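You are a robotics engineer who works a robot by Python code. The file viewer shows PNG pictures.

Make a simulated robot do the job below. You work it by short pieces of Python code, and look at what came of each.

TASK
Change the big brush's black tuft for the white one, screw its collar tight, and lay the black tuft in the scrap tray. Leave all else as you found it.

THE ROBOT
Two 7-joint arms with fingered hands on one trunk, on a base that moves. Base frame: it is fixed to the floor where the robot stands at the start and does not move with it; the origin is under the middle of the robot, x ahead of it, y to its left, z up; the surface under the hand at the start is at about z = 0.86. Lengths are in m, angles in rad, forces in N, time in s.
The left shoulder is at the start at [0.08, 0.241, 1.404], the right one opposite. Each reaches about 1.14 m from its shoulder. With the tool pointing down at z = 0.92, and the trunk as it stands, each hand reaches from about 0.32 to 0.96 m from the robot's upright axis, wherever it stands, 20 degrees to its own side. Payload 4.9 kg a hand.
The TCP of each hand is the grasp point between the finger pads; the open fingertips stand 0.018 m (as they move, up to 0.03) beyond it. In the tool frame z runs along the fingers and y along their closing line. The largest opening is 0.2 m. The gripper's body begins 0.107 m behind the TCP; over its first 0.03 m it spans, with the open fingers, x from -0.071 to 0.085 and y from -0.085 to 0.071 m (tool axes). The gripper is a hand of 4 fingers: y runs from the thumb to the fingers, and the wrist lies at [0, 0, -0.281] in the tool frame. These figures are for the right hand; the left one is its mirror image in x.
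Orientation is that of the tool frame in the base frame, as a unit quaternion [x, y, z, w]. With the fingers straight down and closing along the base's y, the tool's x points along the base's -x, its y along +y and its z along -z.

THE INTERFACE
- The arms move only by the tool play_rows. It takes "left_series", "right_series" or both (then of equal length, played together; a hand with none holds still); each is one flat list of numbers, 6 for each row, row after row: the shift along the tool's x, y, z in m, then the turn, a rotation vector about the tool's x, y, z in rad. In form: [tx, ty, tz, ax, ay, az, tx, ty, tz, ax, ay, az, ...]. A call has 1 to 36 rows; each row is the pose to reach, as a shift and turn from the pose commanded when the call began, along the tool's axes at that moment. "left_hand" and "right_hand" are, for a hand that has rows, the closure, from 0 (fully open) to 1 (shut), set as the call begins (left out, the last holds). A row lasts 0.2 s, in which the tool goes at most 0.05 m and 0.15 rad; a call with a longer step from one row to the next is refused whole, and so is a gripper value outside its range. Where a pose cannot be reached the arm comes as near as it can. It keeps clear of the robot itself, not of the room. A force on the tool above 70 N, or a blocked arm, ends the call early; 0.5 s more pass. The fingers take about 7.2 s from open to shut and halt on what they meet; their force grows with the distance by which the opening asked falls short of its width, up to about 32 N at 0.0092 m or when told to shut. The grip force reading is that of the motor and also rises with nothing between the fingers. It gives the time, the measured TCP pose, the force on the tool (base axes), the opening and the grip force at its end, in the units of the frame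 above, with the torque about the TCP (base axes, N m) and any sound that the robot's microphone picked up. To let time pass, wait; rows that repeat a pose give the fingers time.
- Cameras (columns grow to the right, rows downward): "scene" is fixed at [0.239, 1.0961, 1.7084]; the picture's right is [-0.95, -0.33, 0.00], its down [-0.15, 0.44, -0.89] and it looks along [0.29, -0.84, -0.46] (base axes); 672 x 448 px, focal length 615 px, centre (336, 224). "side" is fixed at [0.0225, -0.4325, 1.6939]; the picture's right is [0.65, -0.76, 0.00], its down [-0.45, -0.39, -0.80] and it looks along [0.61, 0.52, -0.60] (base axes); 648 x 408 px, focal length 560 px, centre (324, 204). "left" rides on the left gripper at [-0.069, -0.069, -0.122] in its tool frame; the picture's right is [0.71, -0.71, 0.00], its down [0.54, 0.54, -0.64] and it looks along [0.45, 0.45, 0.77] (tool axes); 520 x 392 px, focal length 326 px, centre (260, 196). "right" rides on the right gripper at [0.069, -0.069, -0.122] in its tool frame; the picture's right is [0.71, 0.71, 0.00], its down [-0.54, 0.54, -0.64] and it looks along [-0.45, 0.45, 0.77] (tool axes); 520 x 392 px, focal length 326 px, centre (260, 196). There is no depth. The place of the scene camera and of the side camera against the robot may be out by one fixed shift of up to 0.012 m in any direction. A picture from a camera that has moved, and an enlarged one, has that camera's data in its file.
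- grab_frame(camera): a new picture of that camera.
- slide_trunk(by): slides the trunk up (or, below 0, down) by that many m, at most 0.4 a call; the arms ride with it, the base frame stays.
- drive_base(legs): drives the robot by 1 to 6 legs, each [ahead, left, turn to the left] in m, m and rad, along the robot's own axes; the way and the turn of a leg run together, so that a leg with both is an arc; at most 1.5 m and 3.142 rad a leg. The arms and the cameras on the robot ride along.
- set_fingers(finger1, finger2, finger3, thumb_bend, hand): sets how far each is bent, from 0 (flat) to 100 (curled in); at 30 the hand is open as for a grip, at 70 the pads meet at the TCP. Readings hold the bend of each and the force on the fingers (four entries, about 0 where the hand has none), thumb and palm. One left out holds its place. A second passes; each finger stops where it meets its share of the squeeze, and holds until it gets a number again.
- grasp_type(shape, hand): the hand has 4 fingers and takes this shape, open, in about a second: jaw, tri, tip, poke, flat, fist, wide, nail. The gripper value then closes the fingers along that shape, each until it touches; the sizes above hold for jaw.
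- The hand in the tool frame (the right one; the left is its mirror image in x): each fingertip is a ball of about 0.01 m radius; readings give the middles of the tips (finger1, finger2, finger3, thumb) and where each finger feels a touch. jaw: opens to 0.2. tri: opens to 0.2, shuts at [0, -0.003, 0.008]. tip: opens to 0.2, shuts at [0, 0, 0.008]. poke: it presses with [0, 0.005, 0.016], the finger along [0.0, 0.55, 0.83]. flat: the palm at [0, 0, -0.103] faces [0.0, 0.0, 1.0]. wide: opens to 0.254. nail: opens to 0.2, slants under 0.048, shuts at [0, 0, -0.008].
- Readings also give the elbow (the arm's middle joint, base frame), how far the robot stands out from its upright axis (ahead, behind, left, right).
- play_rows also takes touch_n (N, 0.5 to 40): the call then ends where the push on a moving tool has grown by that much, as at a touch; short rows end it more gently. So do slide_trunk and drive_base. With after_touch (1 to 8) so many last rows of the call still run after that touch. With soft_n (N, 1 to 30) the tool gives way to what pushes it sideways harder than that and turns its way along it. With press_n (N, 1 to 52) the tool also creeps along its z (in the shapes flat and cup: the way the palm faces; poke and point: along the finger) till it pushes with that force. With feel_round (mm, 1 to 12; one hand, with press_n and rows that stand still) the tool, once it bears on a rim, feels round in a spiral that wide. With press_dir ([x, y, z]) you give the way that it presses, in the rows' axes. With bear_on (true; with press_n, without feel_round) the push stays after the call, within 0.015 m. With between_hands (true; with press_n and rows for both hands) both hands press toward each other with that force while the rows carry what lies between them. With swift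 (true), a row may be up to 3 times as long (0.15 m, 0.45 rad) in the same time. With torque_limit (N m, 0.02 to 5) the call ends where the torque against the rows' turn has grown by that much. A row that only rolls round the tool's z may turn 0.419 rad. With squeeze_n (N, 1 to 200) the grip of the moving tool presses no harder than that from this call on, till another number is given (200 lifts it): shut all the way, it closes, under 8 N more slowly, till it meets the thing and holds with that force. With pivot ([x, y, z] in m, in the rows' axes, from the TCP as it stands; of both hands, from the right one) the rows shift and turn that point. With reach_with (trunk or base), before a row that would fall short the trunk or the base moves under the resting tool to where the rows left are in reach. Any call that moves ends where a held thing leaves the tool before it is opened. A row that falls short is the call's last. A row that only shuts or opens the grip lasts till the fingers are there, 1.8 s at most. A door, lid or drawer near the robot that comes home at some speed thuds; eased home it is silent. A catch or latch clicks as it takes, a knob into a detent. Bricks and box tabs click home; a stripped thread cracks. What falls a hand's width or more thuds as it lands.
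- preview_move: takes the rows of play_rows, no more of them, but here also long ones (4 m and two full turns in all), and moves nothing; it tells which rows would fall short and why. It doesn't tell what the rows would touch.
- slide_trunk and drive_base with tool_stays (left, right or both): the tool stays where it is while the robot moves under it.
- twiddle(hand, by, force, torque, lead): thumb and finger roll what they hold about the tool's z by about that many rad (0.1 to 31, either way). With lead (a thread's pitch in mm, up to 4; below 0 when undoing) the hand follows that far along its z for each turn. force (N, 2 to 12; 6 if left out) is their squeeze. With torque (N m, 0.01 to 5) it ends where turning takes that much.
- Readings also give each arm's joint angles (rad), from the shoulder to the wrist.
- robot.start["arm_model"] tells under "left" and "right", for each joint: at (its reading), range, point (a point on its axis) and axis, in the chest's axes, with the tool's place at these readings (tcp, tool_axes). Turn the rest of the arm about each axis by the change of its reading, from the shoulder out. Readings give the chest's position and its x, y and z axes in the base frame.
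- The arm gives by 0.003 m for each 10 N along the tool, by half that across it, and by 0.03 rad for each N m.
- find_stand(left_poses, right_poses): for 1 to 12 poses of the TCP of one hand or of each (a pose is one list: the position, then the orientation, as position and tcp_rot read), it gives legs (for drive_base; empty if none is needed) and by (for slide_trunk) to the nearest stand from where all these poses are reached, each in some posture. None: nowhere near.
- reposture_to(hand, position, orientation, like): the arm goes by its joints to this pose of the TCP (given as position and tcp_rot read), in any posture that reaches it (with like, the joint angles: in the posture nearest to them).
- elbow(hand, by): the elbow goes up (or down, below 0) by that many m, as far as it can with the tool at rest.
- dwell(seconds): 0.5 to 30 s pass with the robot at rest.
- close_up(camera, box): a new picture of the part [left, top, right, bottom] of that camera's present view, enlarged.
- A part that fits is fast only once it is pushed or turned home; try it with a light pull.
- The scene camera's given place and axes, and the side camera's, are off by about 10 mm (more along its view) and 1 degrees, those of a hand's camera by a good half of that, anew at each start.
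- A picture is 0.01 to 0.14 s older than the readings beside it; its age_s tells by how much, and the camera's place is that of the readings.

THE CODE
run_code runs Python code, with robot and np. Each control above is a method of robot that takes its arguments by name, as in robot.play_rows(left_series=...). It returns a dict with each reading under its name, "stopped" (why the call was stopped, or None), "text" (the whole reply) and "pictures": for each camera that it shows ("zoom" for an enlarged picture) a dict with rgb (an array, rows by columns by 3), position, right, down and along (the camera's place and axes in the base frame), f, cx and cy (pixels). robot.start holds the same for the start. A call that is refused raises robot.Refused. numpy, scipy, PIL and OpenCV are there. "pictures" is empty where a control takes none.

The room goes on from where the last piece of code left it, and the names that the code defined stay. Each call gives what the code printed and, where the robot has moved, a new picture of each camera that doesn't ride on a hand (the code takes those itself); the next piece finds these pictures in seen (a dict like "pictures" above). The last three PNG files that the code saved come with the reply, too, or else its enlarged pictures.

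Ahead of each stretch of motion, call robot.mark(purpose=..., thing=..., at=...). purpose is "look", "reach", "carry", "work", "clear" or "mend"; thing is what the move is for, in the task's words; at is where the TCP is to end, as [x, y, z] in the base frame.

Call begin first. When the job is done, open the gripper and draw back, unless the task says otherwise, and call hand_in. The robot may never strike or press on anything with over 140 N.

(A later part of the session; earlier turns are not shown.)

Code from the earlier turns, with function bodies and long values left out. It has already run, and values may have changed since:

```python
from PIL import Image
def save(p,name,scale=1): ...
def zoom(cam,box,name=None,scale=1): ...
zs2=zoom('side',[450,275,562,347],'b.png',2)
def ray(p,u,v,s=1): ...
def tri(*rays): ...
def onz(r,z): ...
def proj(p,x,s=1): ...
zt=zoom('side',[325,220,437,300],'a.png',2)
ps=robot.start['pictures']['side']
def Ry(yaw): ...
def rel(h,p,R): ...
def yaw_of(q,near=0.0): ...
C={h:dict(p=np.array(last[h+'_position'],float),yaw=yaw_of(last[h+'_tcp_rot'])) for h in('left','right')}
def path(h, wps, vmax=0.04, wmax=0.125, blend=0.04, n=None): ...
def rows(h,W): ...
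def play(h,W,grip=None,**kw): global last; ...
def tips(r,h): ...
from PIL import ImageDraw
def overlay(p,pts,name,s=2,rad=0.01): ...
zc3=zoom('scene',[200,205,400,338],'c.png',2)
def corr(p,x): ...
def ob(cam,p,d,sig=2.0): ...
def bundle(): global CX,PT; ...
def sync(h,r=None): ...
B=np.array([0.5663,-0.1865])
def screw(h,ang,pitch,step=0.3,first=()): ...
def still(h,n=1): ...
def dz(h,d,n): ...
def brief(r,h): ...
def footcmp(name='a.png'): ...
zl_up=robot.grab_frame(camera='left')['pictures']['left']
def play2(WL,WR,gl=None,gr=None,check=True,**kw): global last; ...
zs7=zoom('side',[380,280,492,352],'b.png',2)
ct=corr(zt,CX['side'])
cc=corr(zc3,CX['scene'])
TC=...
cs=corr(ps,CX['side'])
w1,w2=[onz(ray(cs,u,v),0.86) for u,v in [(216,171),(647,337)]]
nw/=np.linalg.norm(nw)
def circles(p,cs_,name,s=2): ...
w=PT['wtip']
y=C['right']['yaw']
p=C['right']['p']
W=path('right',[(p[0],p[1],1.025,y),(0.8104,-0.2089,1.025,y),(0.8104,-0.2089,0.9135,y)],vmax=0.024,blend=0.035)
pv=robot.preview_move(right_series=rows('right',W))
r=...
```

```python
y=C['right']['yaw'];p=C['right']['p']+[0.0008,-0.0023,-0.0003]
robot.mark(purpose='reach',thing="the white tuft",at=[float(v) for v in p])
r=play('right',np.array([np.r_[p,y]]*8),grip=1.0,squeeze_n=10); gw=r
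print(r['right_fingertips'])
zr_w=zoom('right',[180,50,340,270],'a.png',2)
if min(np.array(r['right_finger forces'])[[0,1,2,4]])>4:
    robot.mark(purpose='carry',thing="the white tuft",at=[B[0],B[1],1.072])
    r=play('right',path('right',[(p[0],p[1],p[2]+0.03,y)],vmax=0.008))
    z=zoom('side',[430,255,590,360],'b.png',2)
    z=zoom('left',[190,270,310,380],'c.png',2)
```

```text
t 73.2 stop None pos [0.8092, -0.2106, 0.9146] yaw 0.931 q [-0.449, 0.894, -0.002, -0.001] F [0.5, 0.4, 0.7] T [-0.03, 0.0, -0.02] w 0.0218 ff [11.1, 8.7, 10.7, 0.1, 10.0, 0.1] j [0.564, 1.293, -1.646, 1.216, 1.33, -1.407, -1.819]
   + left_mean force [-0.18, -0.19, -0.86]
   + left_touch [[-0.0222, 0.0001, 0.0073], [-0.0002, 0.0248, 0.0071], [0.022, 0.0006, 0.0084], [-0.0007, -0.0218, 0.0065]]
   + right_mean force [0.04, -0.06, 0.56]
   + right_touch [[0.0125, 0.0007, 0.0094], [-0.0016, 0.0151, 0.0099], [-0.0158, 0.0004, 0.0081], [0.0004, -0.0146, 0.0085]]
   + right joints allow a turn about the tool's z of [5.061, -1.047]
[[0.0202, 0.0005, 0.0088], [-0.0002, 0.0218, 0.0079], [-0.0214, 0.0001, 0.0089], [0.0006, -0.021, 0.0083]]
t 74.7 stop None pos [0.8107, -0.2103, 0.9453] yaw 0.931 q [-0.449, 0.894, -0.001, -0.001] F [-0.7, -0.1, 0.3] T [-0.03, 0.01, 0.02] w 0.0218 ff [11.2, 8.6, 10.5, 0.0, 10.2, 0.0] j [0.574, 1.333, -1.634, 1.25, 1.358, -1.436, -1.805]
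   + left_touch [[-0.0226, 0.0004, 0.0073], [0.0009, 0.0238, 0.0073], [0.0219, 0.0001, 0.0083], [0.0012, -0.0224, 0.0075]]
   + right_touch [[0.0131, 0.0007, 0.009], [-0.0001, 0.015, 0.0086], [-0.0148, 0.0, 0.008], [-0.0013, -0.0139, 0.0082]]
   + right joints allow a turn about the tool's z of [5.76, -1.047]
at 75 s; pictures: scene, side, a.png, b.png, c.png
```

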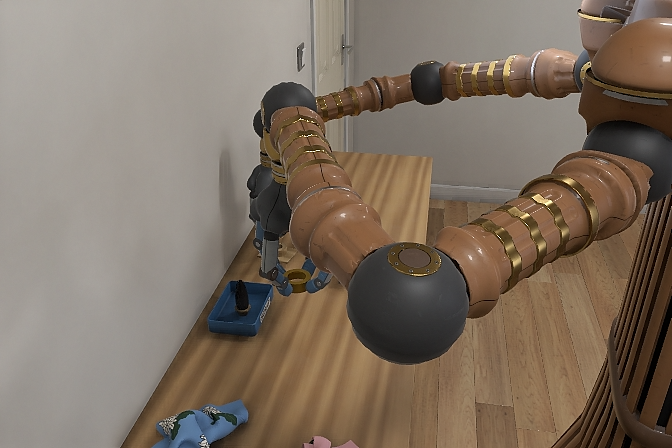

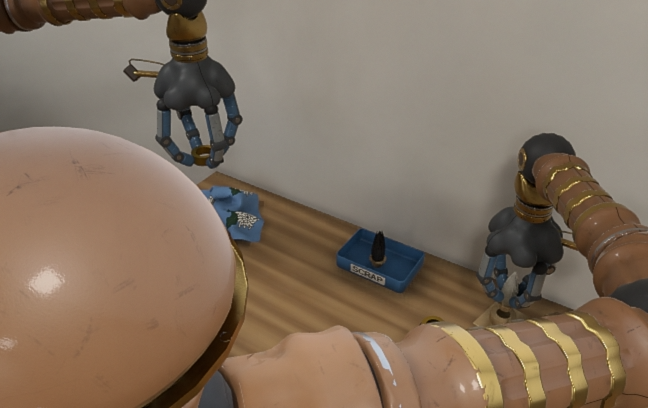

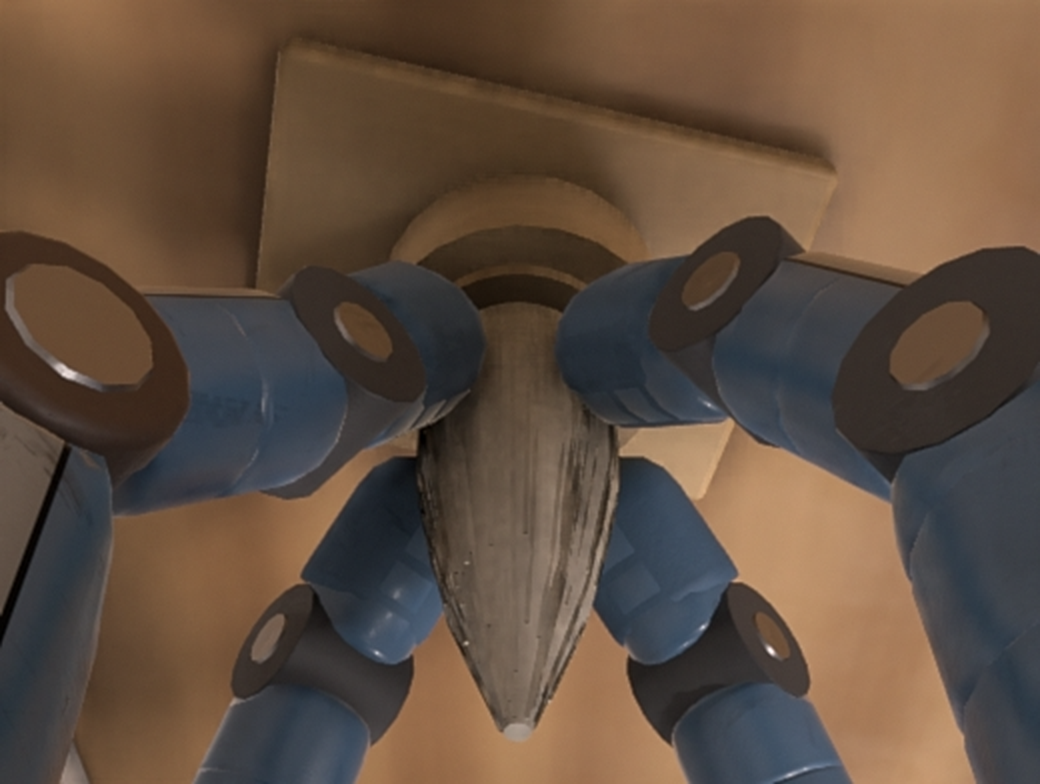

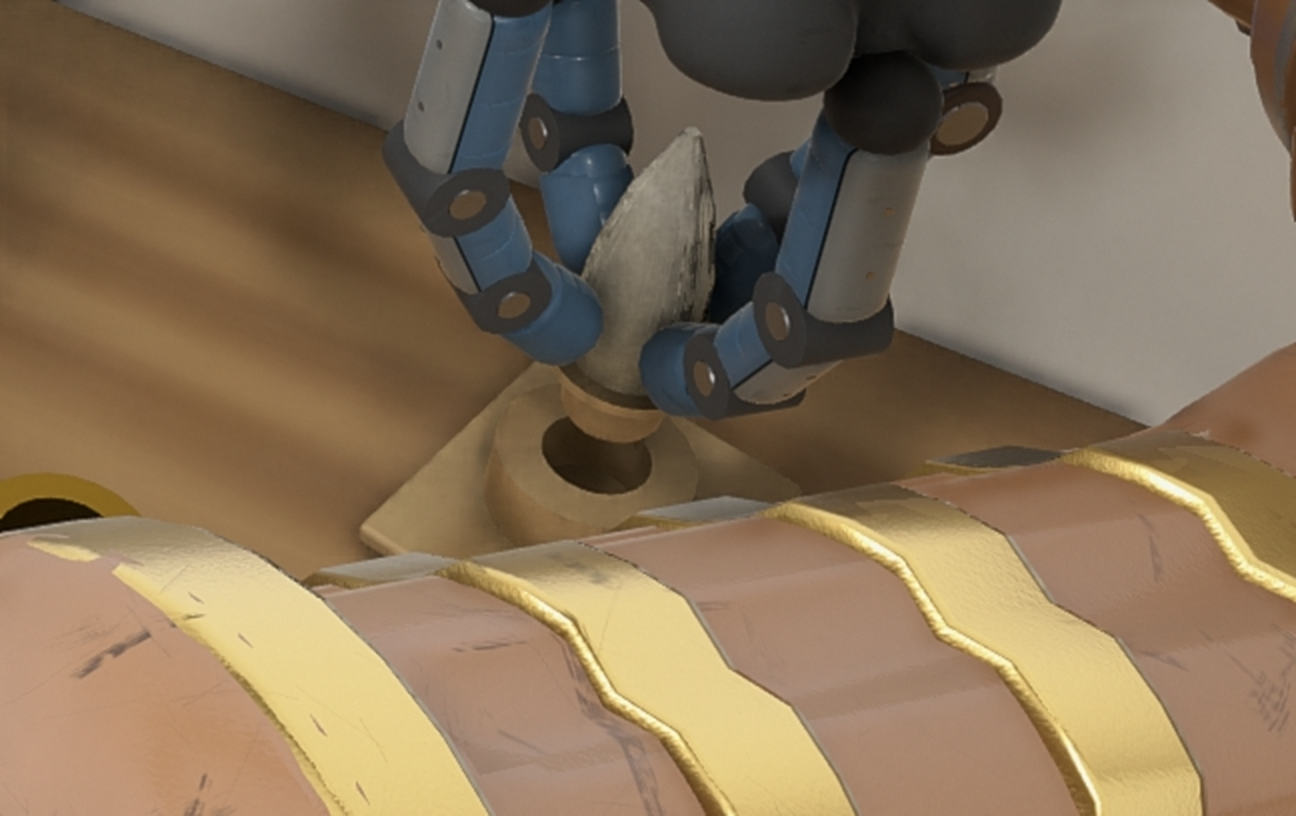

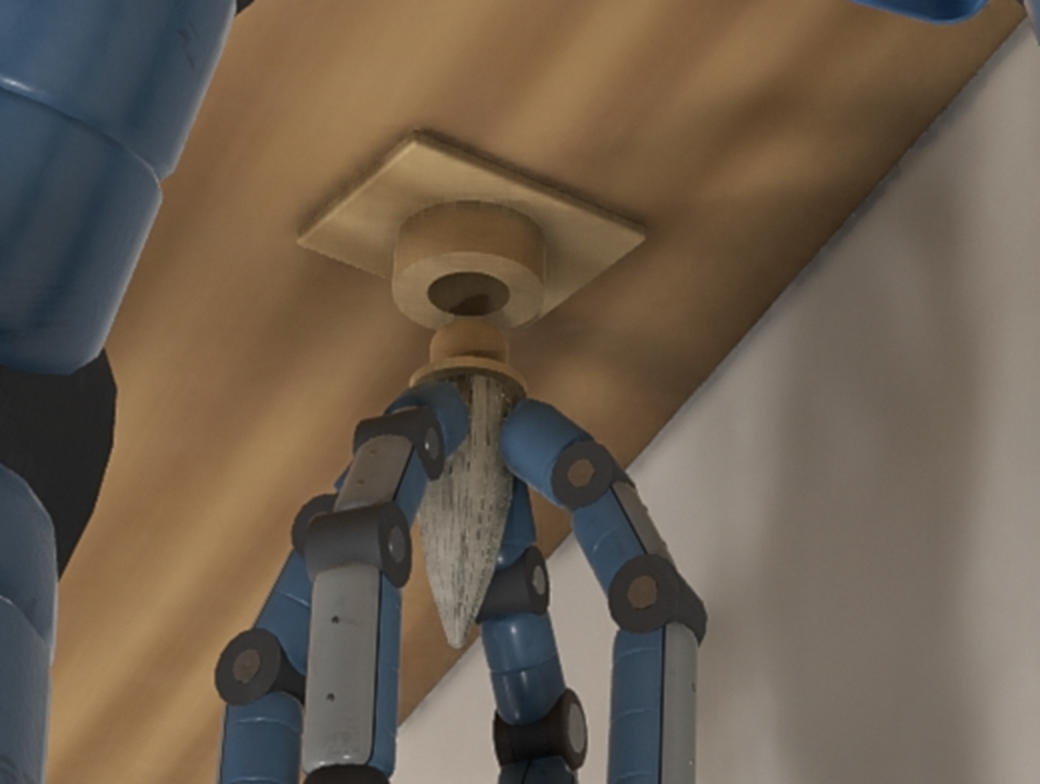

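```python
y=C['right']['yaw'];p=C['right']['p']
tx,ty=B[0]+0.0008,B[1]-0.0012
W=path('right',[(p[0]-0.005,p[1],1.0,y),(0.68,-0.198,1.135,y),(tx,ty,1.135,y),(tx,ty,1.093,y)],vmax=0.026,blend=0.04)
pv=robot.preview_move(right_series=rows('right',W)); print(len(W),pv['text'])
if 'every row is in reach' in pv['text']:
    r=play('right',W)
    zl4=zoom('left',[65,315,165,392],'a.png',2)
    zs9=zoom('side',[380,285,492,357],'b.png',2)
    zr_d=zoom('right',[210,75,310,150],'c.png',2)
```

```text
17 every row is in reach
right fingertips at the last pose, as now bent (base frame): [[0.555, -0.204, 1.085], [0.55, -0.174, 1.086], [0.58, -0.17, 1.085], [0.584, -0.2, 1.086]]
t 78.6 stop None pos [0.5666, -0.1871, 1.0952] yaw 0.931 q [-0.449, 0.894, -0.001, -0.001] F [-0.1, -0.7, -1.9] T [0.02, -0.01, -0.03] w 0.0211 ff [11.2, 7.2, 11.1, 0.0, 10.7, 0.0] j [0.899, 1.464, -1.55, 2.143, 1.489, -1.648, -1.262]
   + left_touch [[-0.0222, 0.0005, 0.0065], [-0.0006, 0.0239, 0.0072], [0.0219, -0.0004, 0.0081], [0.0002, -0.0214, 0.0069]]
   + right_touch [[0.0146, 0.0001, 0.0088], [-0.001, 0.0136, 0.0085], [-0.0151, -0.0015, 0.0084], [-0.0002, -0.0136, 0.0095]]
   + right joints allow a turn about the tool's z of [4.363, -1.745]
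at 79 s; pictures: scene, side, a.png, b.png, c.png
```

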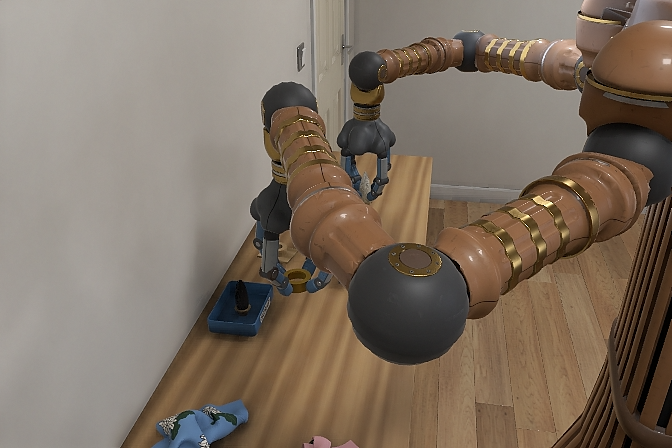

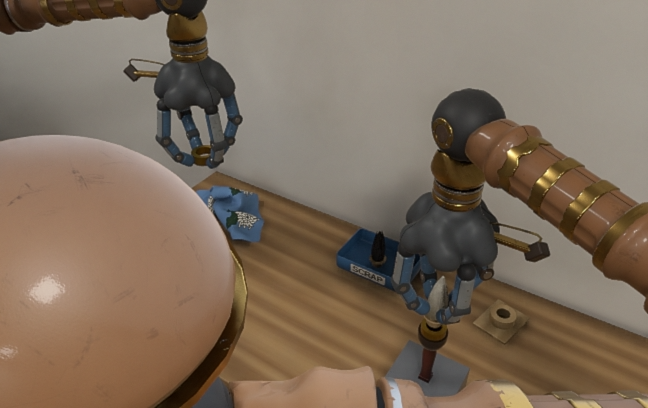

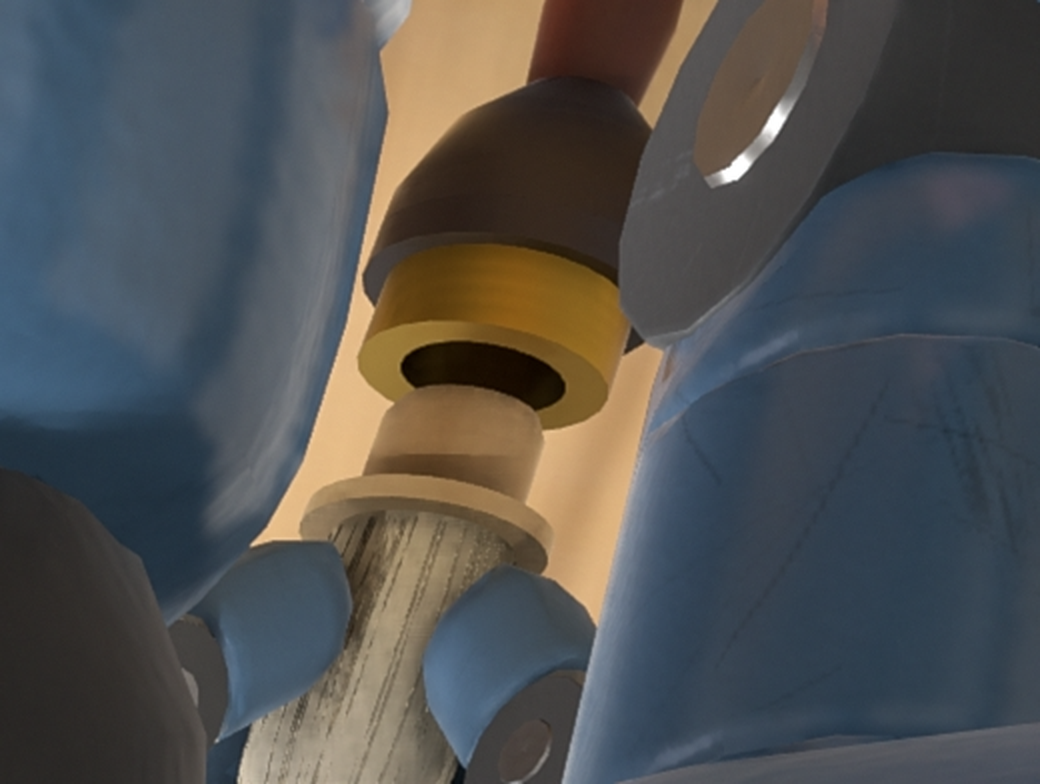

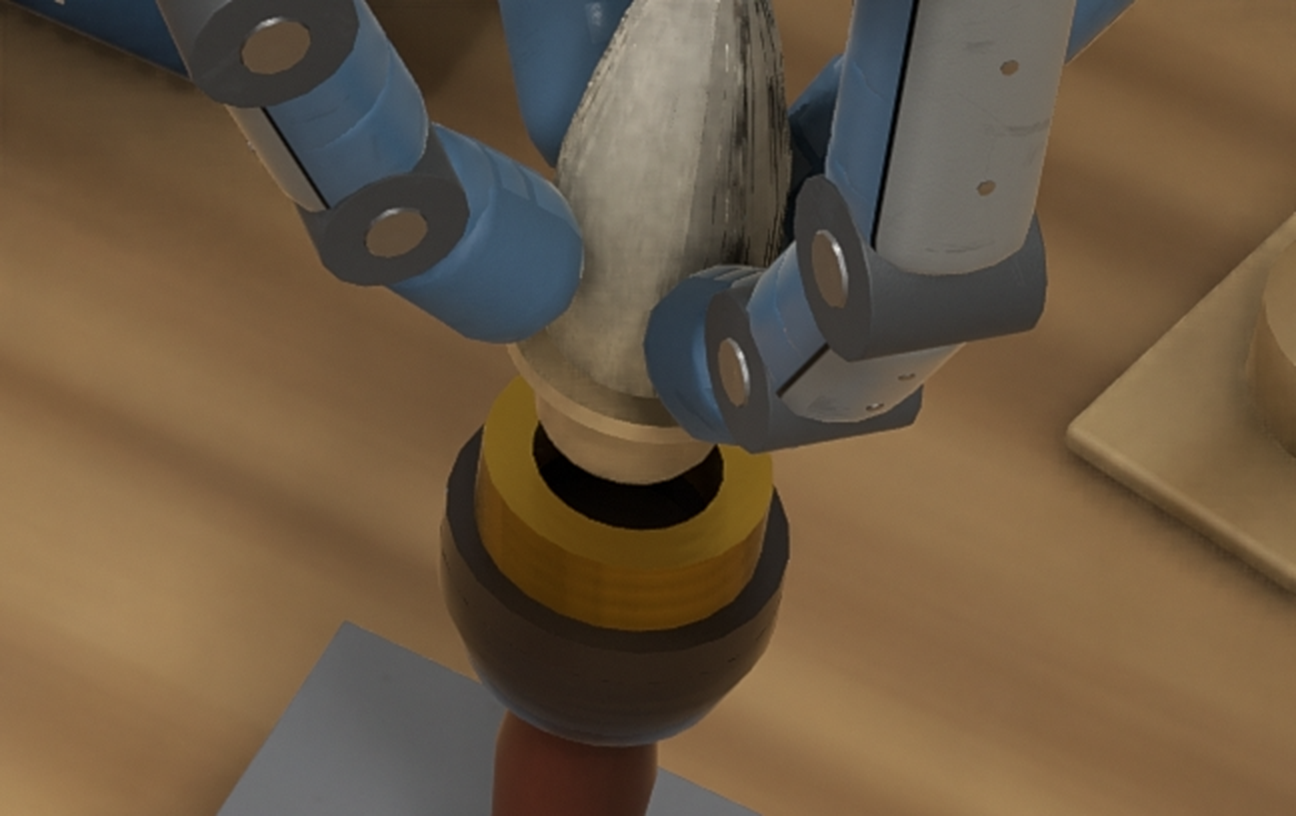

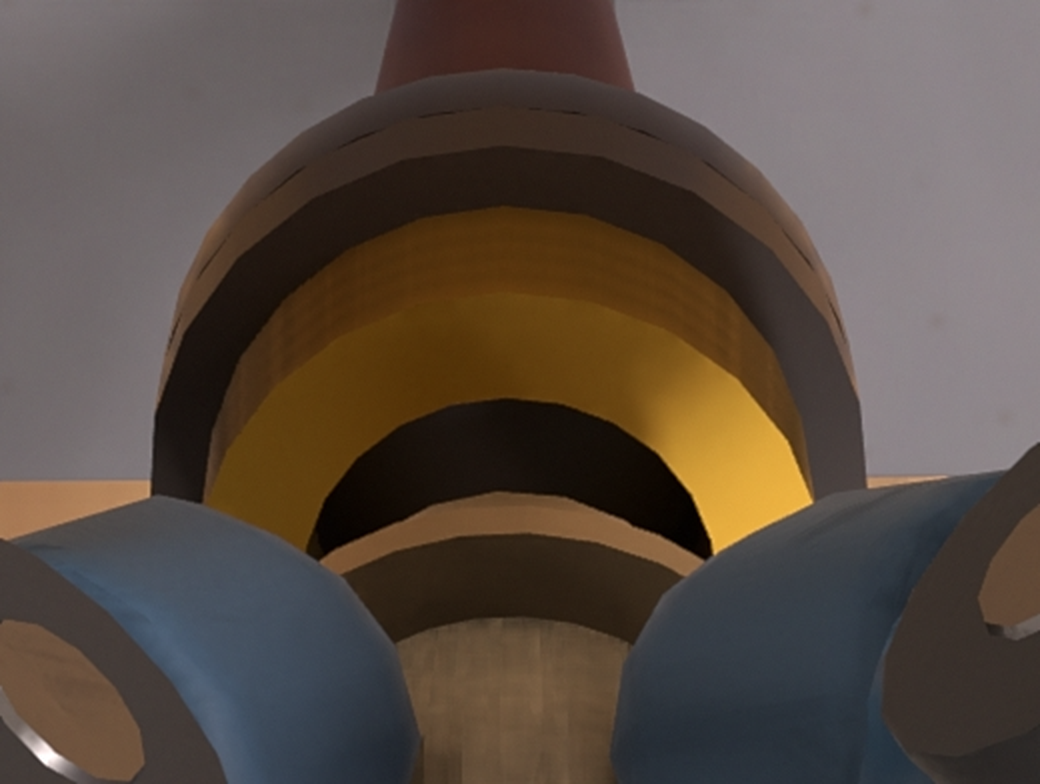

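```python
cl=corr(zl4,CX['left']);cs9=corr(zs9,CX['side'])
s0=tri(ray(cl,483,377,2),ray(cs9,628,457,2));f0=tri(ray(cl,426.5,536,2),ray(cs9,646,328,2))
print(s0,f0,f0[0]-s0[0])
circles(cs9,[(*B,1.0422,0.0125),(*B,1.0642,0.018),(*B,1.0667,0.018),(*B,1.0502,0.012)],'b.png')
```

```text
(array([ 0.5674, -0.186 ,  1.0415]), [0.0001, 0.0001]) (array([ 0.5673, -0.1854,  1.0655]), [0.0001, 0.0001]) [-1.0e-04  6.0e-04  2.4e-02]
at 79 s; pictures: b.png
```

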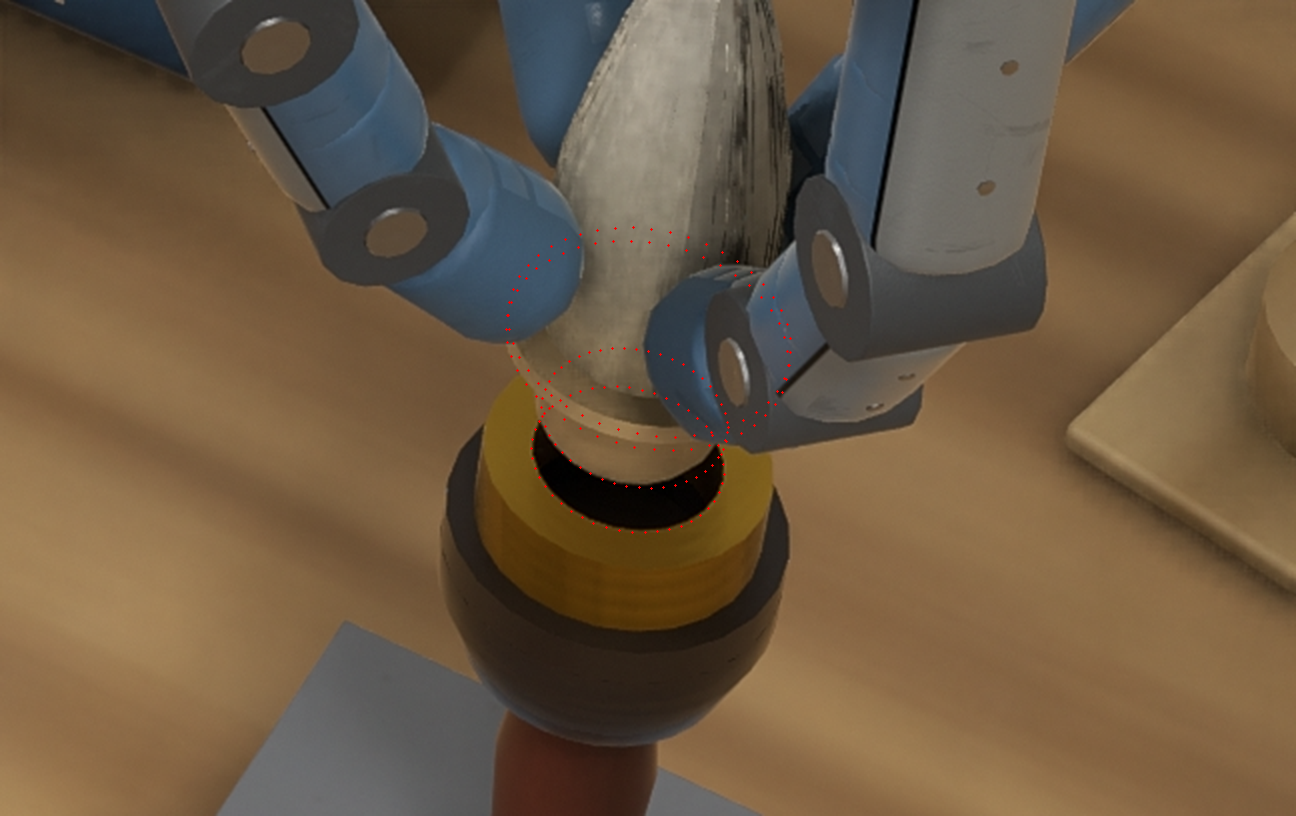

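```python
y=C['right']['yaw'];p=C['right']['p'].copy(); p_hov=p.copy()
robot.mark(purpose='carry',thing="the white tuft",at=[float(p[0]),float(p[1]),1.072])
ds=[0.003,0.006,0.008,0.010,0.012,0.015,0.018,0.020,0.0215,0.023,0.0245,0.026]
W=np.array([[p[0],p[1]-0.0005,p[2]-d,y] for d in ds])
r=play('right',W,touch_n=3.5)
zl5=zoom('left',[65,315,165,392],'a.png',2)
z=zoom('side',[380,285,492,357],'b.png',2)
z=zoom('right',[180,50,340,270],'c.png',2)
```

```text
t 81.5 stop stopped in row 12 (right hand): the force on the tool changed by as much as was asked; the commanded pose now lies on the row's line, as far along as the tool got pos [0.5679, -0.1879, 1.0742] yaw 0.931 q [-0.449, 0.894, -0.002, -0.001] F [-0.3, -0.3, 0.3] T [0.01, 0.0, 0.01] w 0.021 ff [12.1, 7.4, 11.5, 0.0, 10.9, 0.0] j [0.902, 1.436, -1.587, 2.14, 1.445, -1.632, -1.269]
   + left_touch [[-0.0231, 0.0003, 0.0073], [0.0, 0.0241, 0.007], [0.0228, 0.0, 0.008], [0.0, -0.0219, 0.0075]]
   + right_touch [[0.0141, 0.0003, 0.0089], [-0.0006, 0.0149, 0.0091], [-0.0145, -0.0013, 0.0089], [0.0001, -0.0144, 0.0095]]
   + right joints allow a turn about the tool's z of [4.363, -1.745]
   + stopped in row 12 (right hand) the force on the tool changed by as much as was asked; the commanded pose now lies on the row's line, as far along as the tool got
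at 81 s; pictures: scene, side, a.png, b.png, c.png
```

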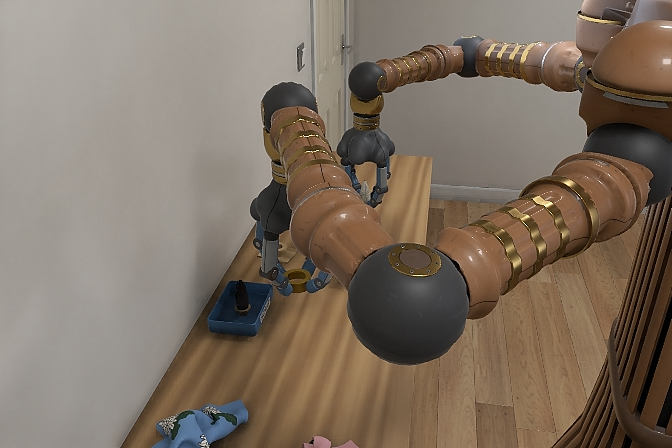

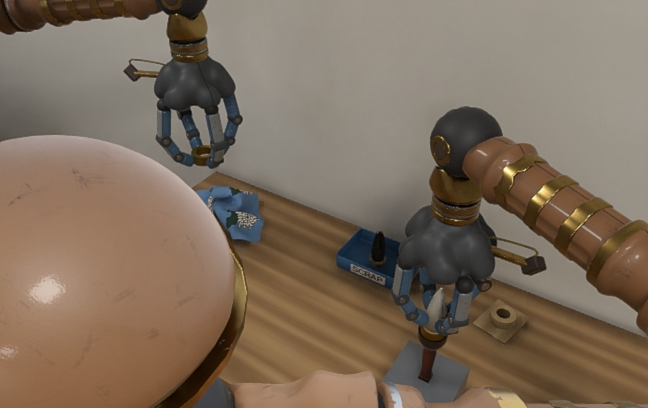

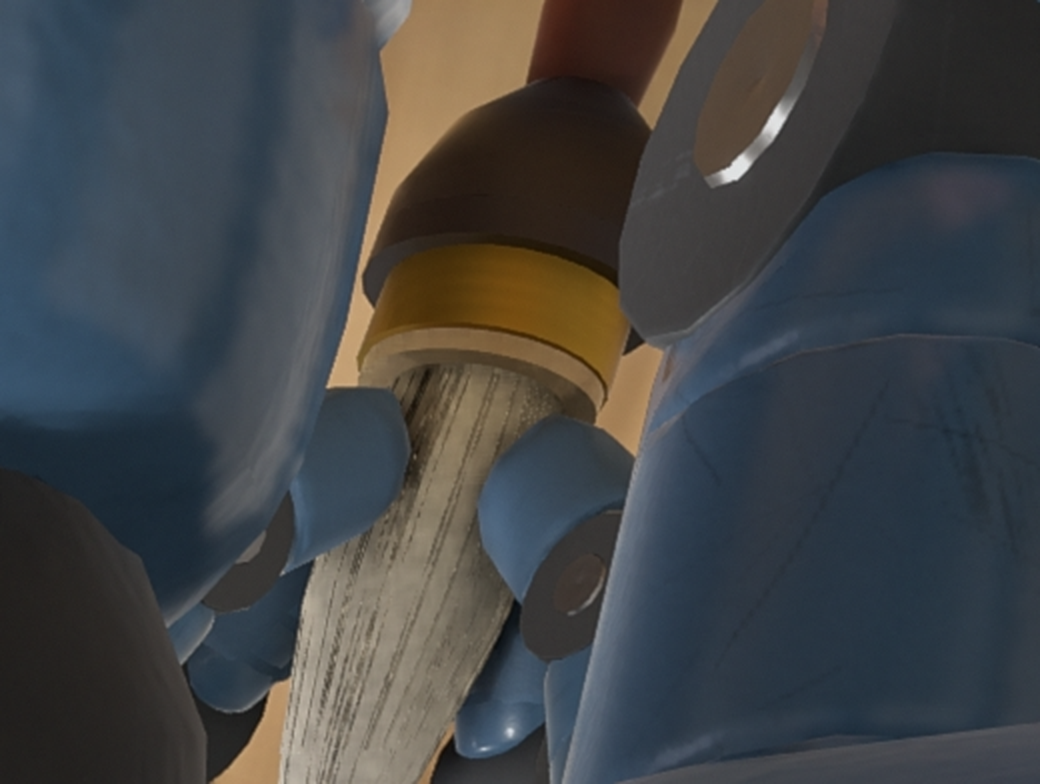

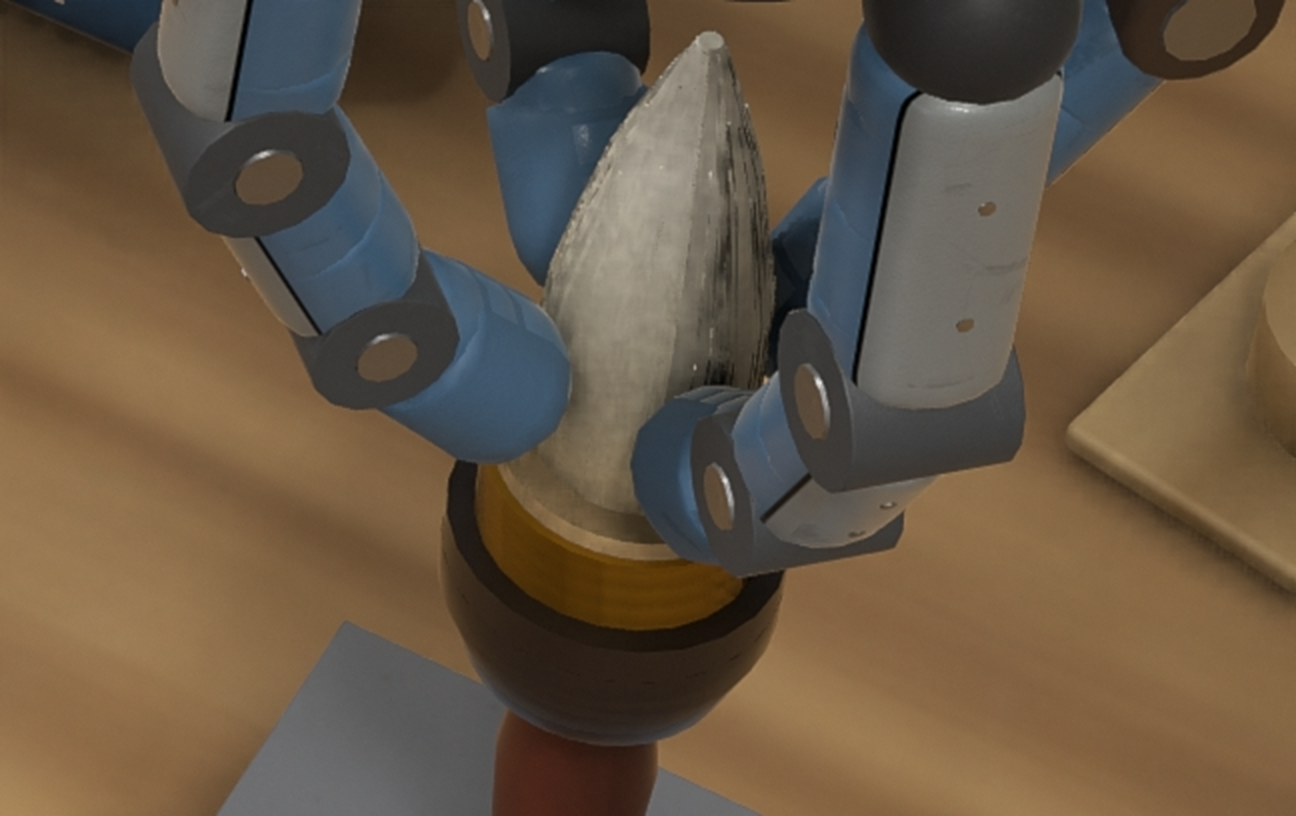

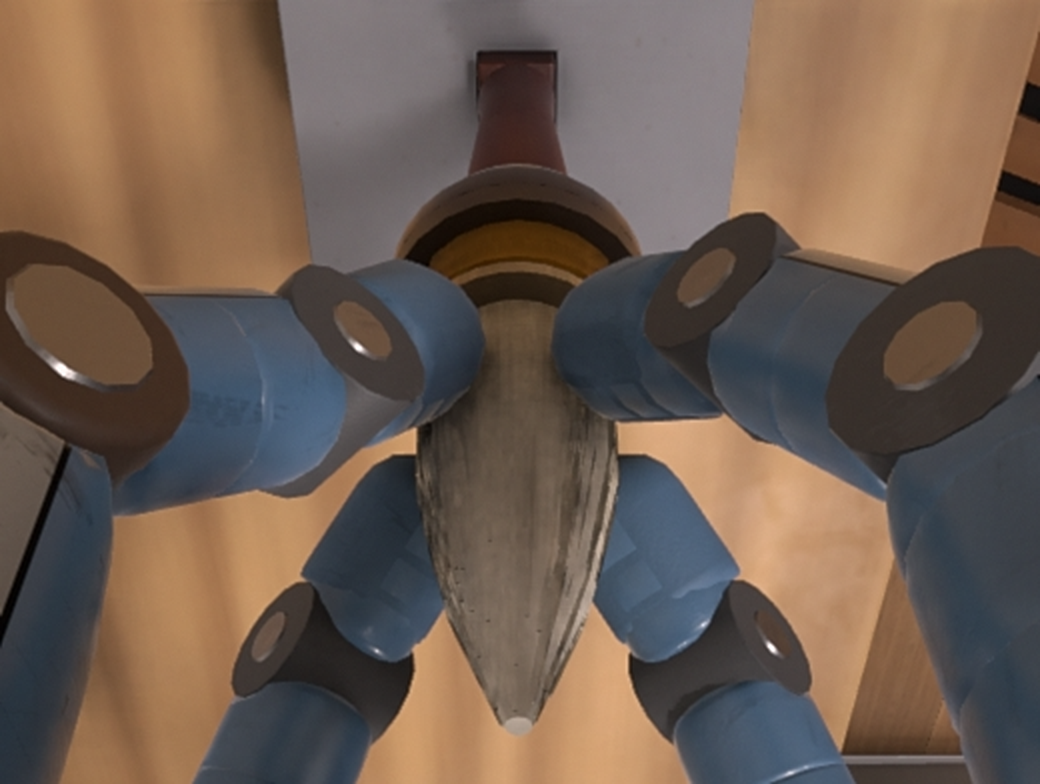

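```python
robot.mark(purpose='clear',thing="the white tuft",at=[0.606,-0.47,1.21])
r=play('right',still('right'),grip=0.72)
if r['right_grip_width']>0.045:
    y=C['right']['yaw'];p=C['right']['p']
    WR=path('right',[(p[0],p[1],1.185,y),(0.606,-0.47,1.21,y)],vmax=0.026,blend=0.035)
    WL=path('left',[(0.5657,-0.1872,1.1576,C['left']['yaw'])],vmax=0.028)
    print(len(WL),len(WR),np.min(np.linalg.norm(WL[:len(WR),:2]-WR[:len(WL),:2],axis=1)))
    robot.mark(purpose='carry',thing="the brush's collar",at=[B[0],B[1],1.053])
    r=play2(WL,WR,gr=0.5)
    if r:
        zl_upz2=zoom('left',[200,20,330,190])
        zl_dn=robot.grab_frame(camera='left')['pictures']['left']
        Image.fromarray(np.hstack([np.asarray(zl_up['rgb'])[0:230,190:340],np.asarray(zl_dn['rgb'])[0:230,190:340]]).astype(np.uint8)).resize((1200,920),Image.LANCZOS).save('a.png')
        zs10=zoom('side',[370,250,510,355],'b.png',2)
        zr10=zoom('right',[190,240,330,360],'c.png',2)
```

```text
t 82.8 stop None pos [0.5674, -0.1888, 1.0722] yaw 0.931 q [-0.449, 0.894, -0.001, -0.001] F [-0.7, -0.6, 0.0] T [0.03, 0.02, -0.03] w 0.0554 ff [0.0, 0.1, 0.0, 0.1, 0.0, 0.1] j [0.904, 1.435, -1.588, 2.142, 1.443, -1.632, -1.269]
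   + left_mean force [-0.08, 0.09, -0.79]
   + left_touch [[-0.0229, -0.0008, 0.0068], [-0.0004, 0.0239, 0.0071], [0.0217, 0.0001, 0.0085], [0.0002, -0.0218, 0.007]]
   + right_mean force [-0.03, -0.15, 0.53]
   + right joints allow a turn about the tool's z of [4.363, -1.745]
20 17 0.33954647166441454
every row is in reach
left fingertips at the last pose, as now bent (base frame): [[0.536, -0.18, 1.148], [0.557, -0.216, 1.148], [0.593, -0.194, 1.147], [0.572, -0.159, 1.148]]
right fingertips at the last pose, as now bent (base frame): [[0.582, -0.5, 1.2], [0.575, -0.448, 1.2], [0.628, -0.44, 1.2], [0.635, -0.493, 1.2]]
t 88.0 stop None pos [0.564, -0.1867, 1.1555] yaw 2.897 q [0.993, -0.122, -0.001, 0.0] F [-0.3, -0.1, 0.4] T [-0.01, -0.01, -0.01] w 0.0433 ff [14.0, 15.6, 14.4, 0.0, 13.5, 0.0] j [0.066, 1.58, -1.496, 1.669, -1.559, 1.644, 2.929]
   + left_touch [[-0.0229, 0.0012, 0.0067], [-0.0007, 0.0235, 0.007], [0.0218, 0.0003, 0.0082], [0.0002, -0.0214, 0.0076]]
   + left joints allow a turn about the tool's z of [5.934, 0.0]
   + right joints allow a turn about the tool's z of [5.061, -1.047]
t 88.0 stop None pos [0.6057, -0.469, 1.2079] yaw 0.931 q [-0.449, 0.894, -0.001, -0.001] F [-0.1, -0.2, 0.2] T [0.0, -0.01, -0.03] w 0.0988 ff [0.0, 0.0, 0.1, 0.0, 0.1, 0.0] j [1.299, 1.602, -1.388, 1.885, 1.653, -1.735, -1.906]
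   + left_touch [[-0.0229, 0.0012, 0.0067], [-0.0007, 0.0235, 0.007], [0.0218, 0.0003, 0.0082], [0.0002, -0.0214, 0.0076]]
   + left joints allow a turn about the tool's z of [5.934, 0.0]
   + right joints allow a turn about the tool's z of [5.061, -1.047]
at 88 s; pictures: scene, side, a.png, b.png, c.png
```

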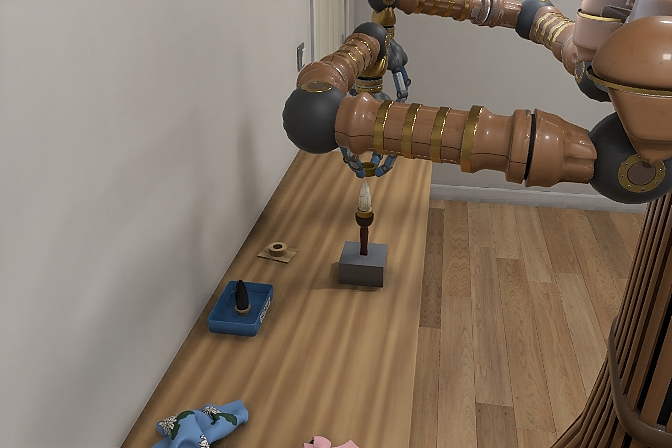

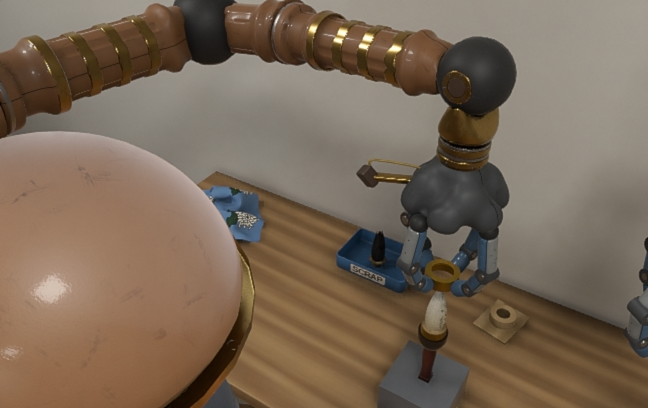

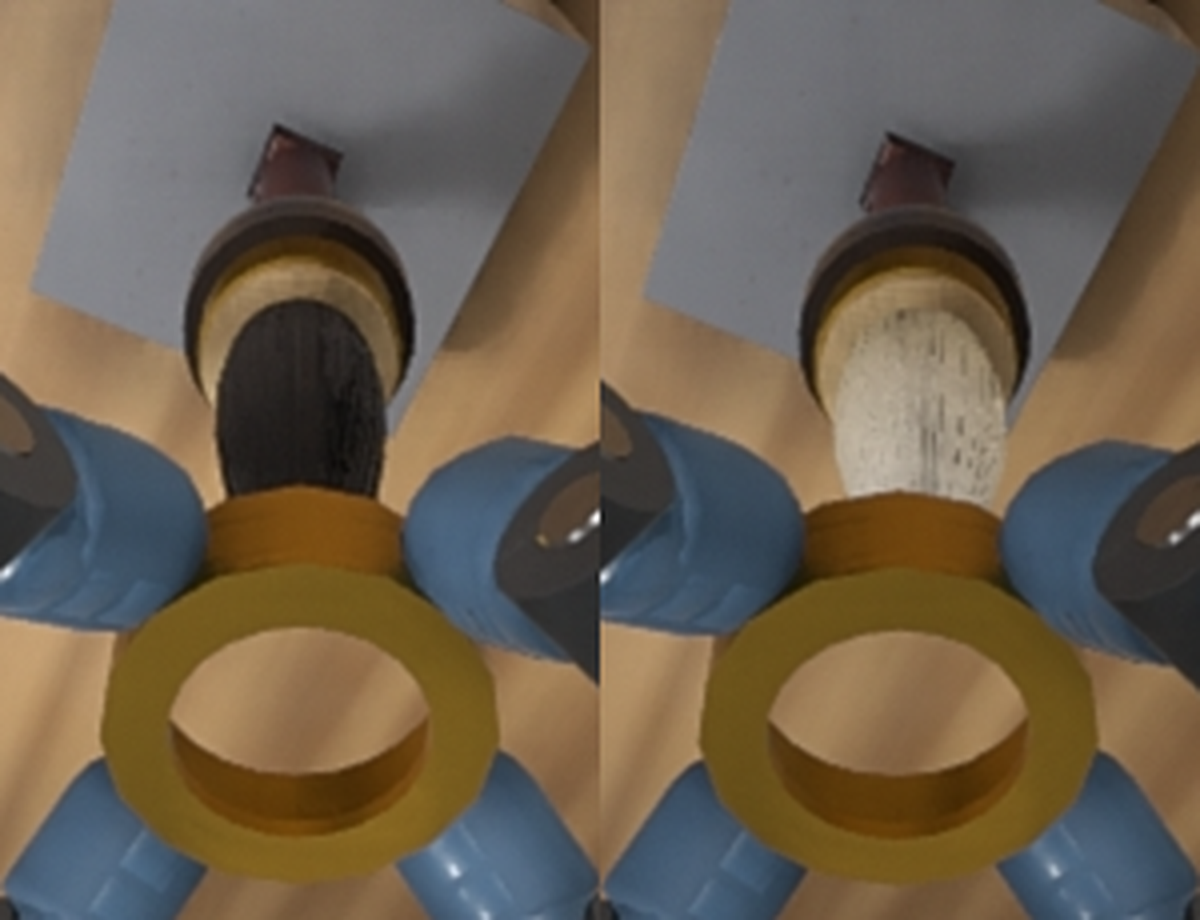

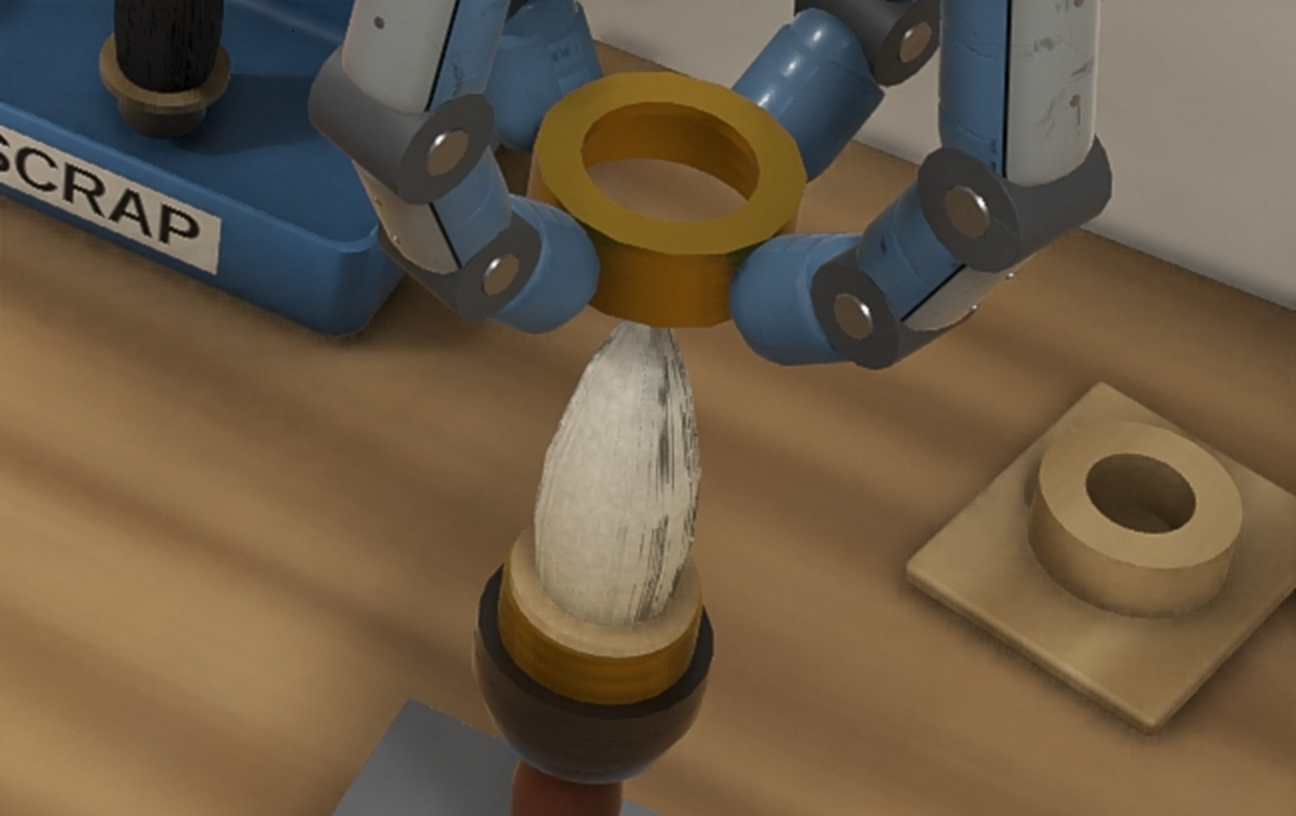

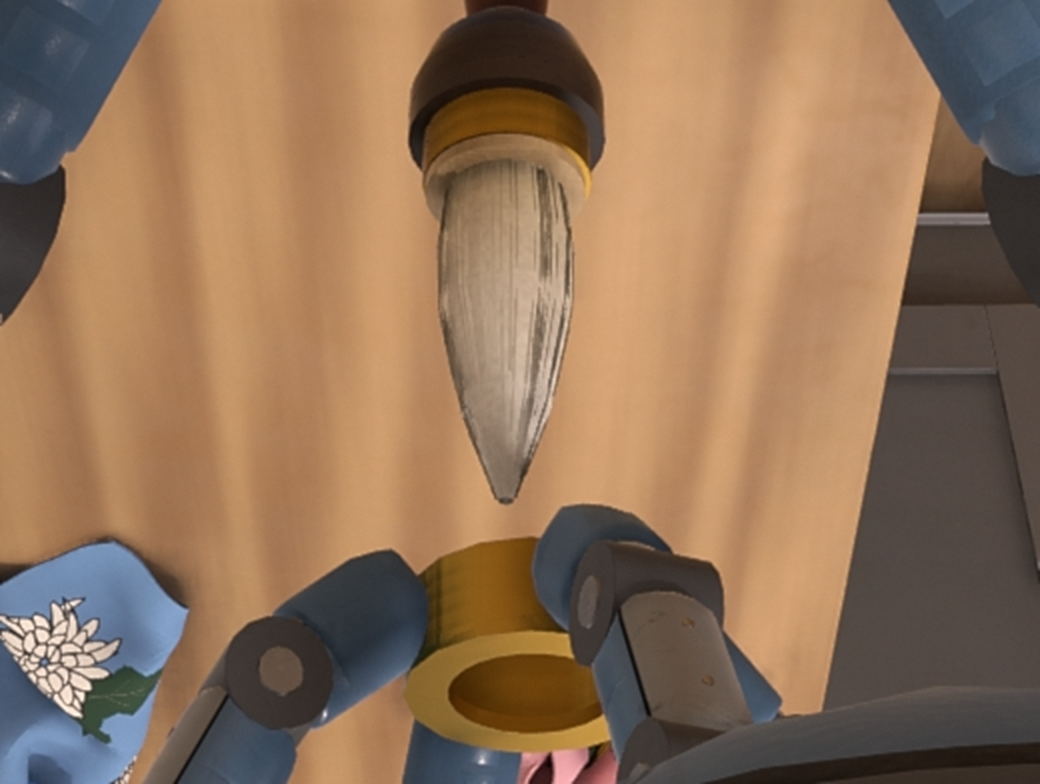

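```python
cr=corr(zr10,CX['right']);cs=corr(zs10,CX['side'])
c0=tri(ray(cr,521,691,2),ray(cs,670,162,2));n0=tri(ray(cr,507,132,2),ray(cs,596,628,2))
print(c0,n0,n0[0]-c0[0])
d=(n0[0]-c0[0])[:2]
d=0.5*(d+np.array([0.0032,0.0004])) if np.linalg.norm(d-[0.0032,0.0004])<0.002 else np.array([0.003,0.0005])
print(d)
p=C['left']['p'];y=C['left']['yaw']
robot.mark(purpose='carry',thing="the brush's collar",at=[B[0],B[1],1.053])
W=path('left',[(p[0]+d[0],p[1]+d[1],p[2]-0.02,y),(p[0]+d[0],p[1]+d[1],1.072,y)],vmax=0.008,blend=0.005)
r=play('left',W,touch_n=4)
zs11=zoom('side',[380,280,492,352],'b.png',2)
zr11=zoom('right',[210,240,305,312],'c.png',2)
zl11=zoom('left',[200,50,330,220],'a.png',2)
```

```text
(array([ 0.5639, -0.1866,  1.1548]), [0.0001, 0.0001]) (array([ 0.5669, -0.1865,  1.0282]), [0.0012, 0.0012]) [ 3.000e-03  1.000e-04 -1.266e-01]
[0.0031  0.00025]
t 92.0 stop None pos [0.5675, -0.1871, 1.0697] yaw 2.897 q [0.993, -0.122, -0.001, 0.0] F [-0.2, 0.9, -1.6] T [-0.02, 0.02, 0.0] w 0.0427 ff [14.3, 15.4, 15.4, 0.0, 12.9, 0.1] j [0.068, 1.491, -1.593, 1.655, -1.655, 1.553, 2.915]
   + left_touch [[-0.0227, 0.0008, 0.0068], [-0.0005, 0.0243, 0.0065], [0.0221, -0.0003, 0.0079], [0.0004, -0.0219, 0.0071]]
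   + left joints allow a turn about the tool's z of [5.76, 0.0]
at 92 s; pictures: scene, side, b.png, c.png, a.png
```

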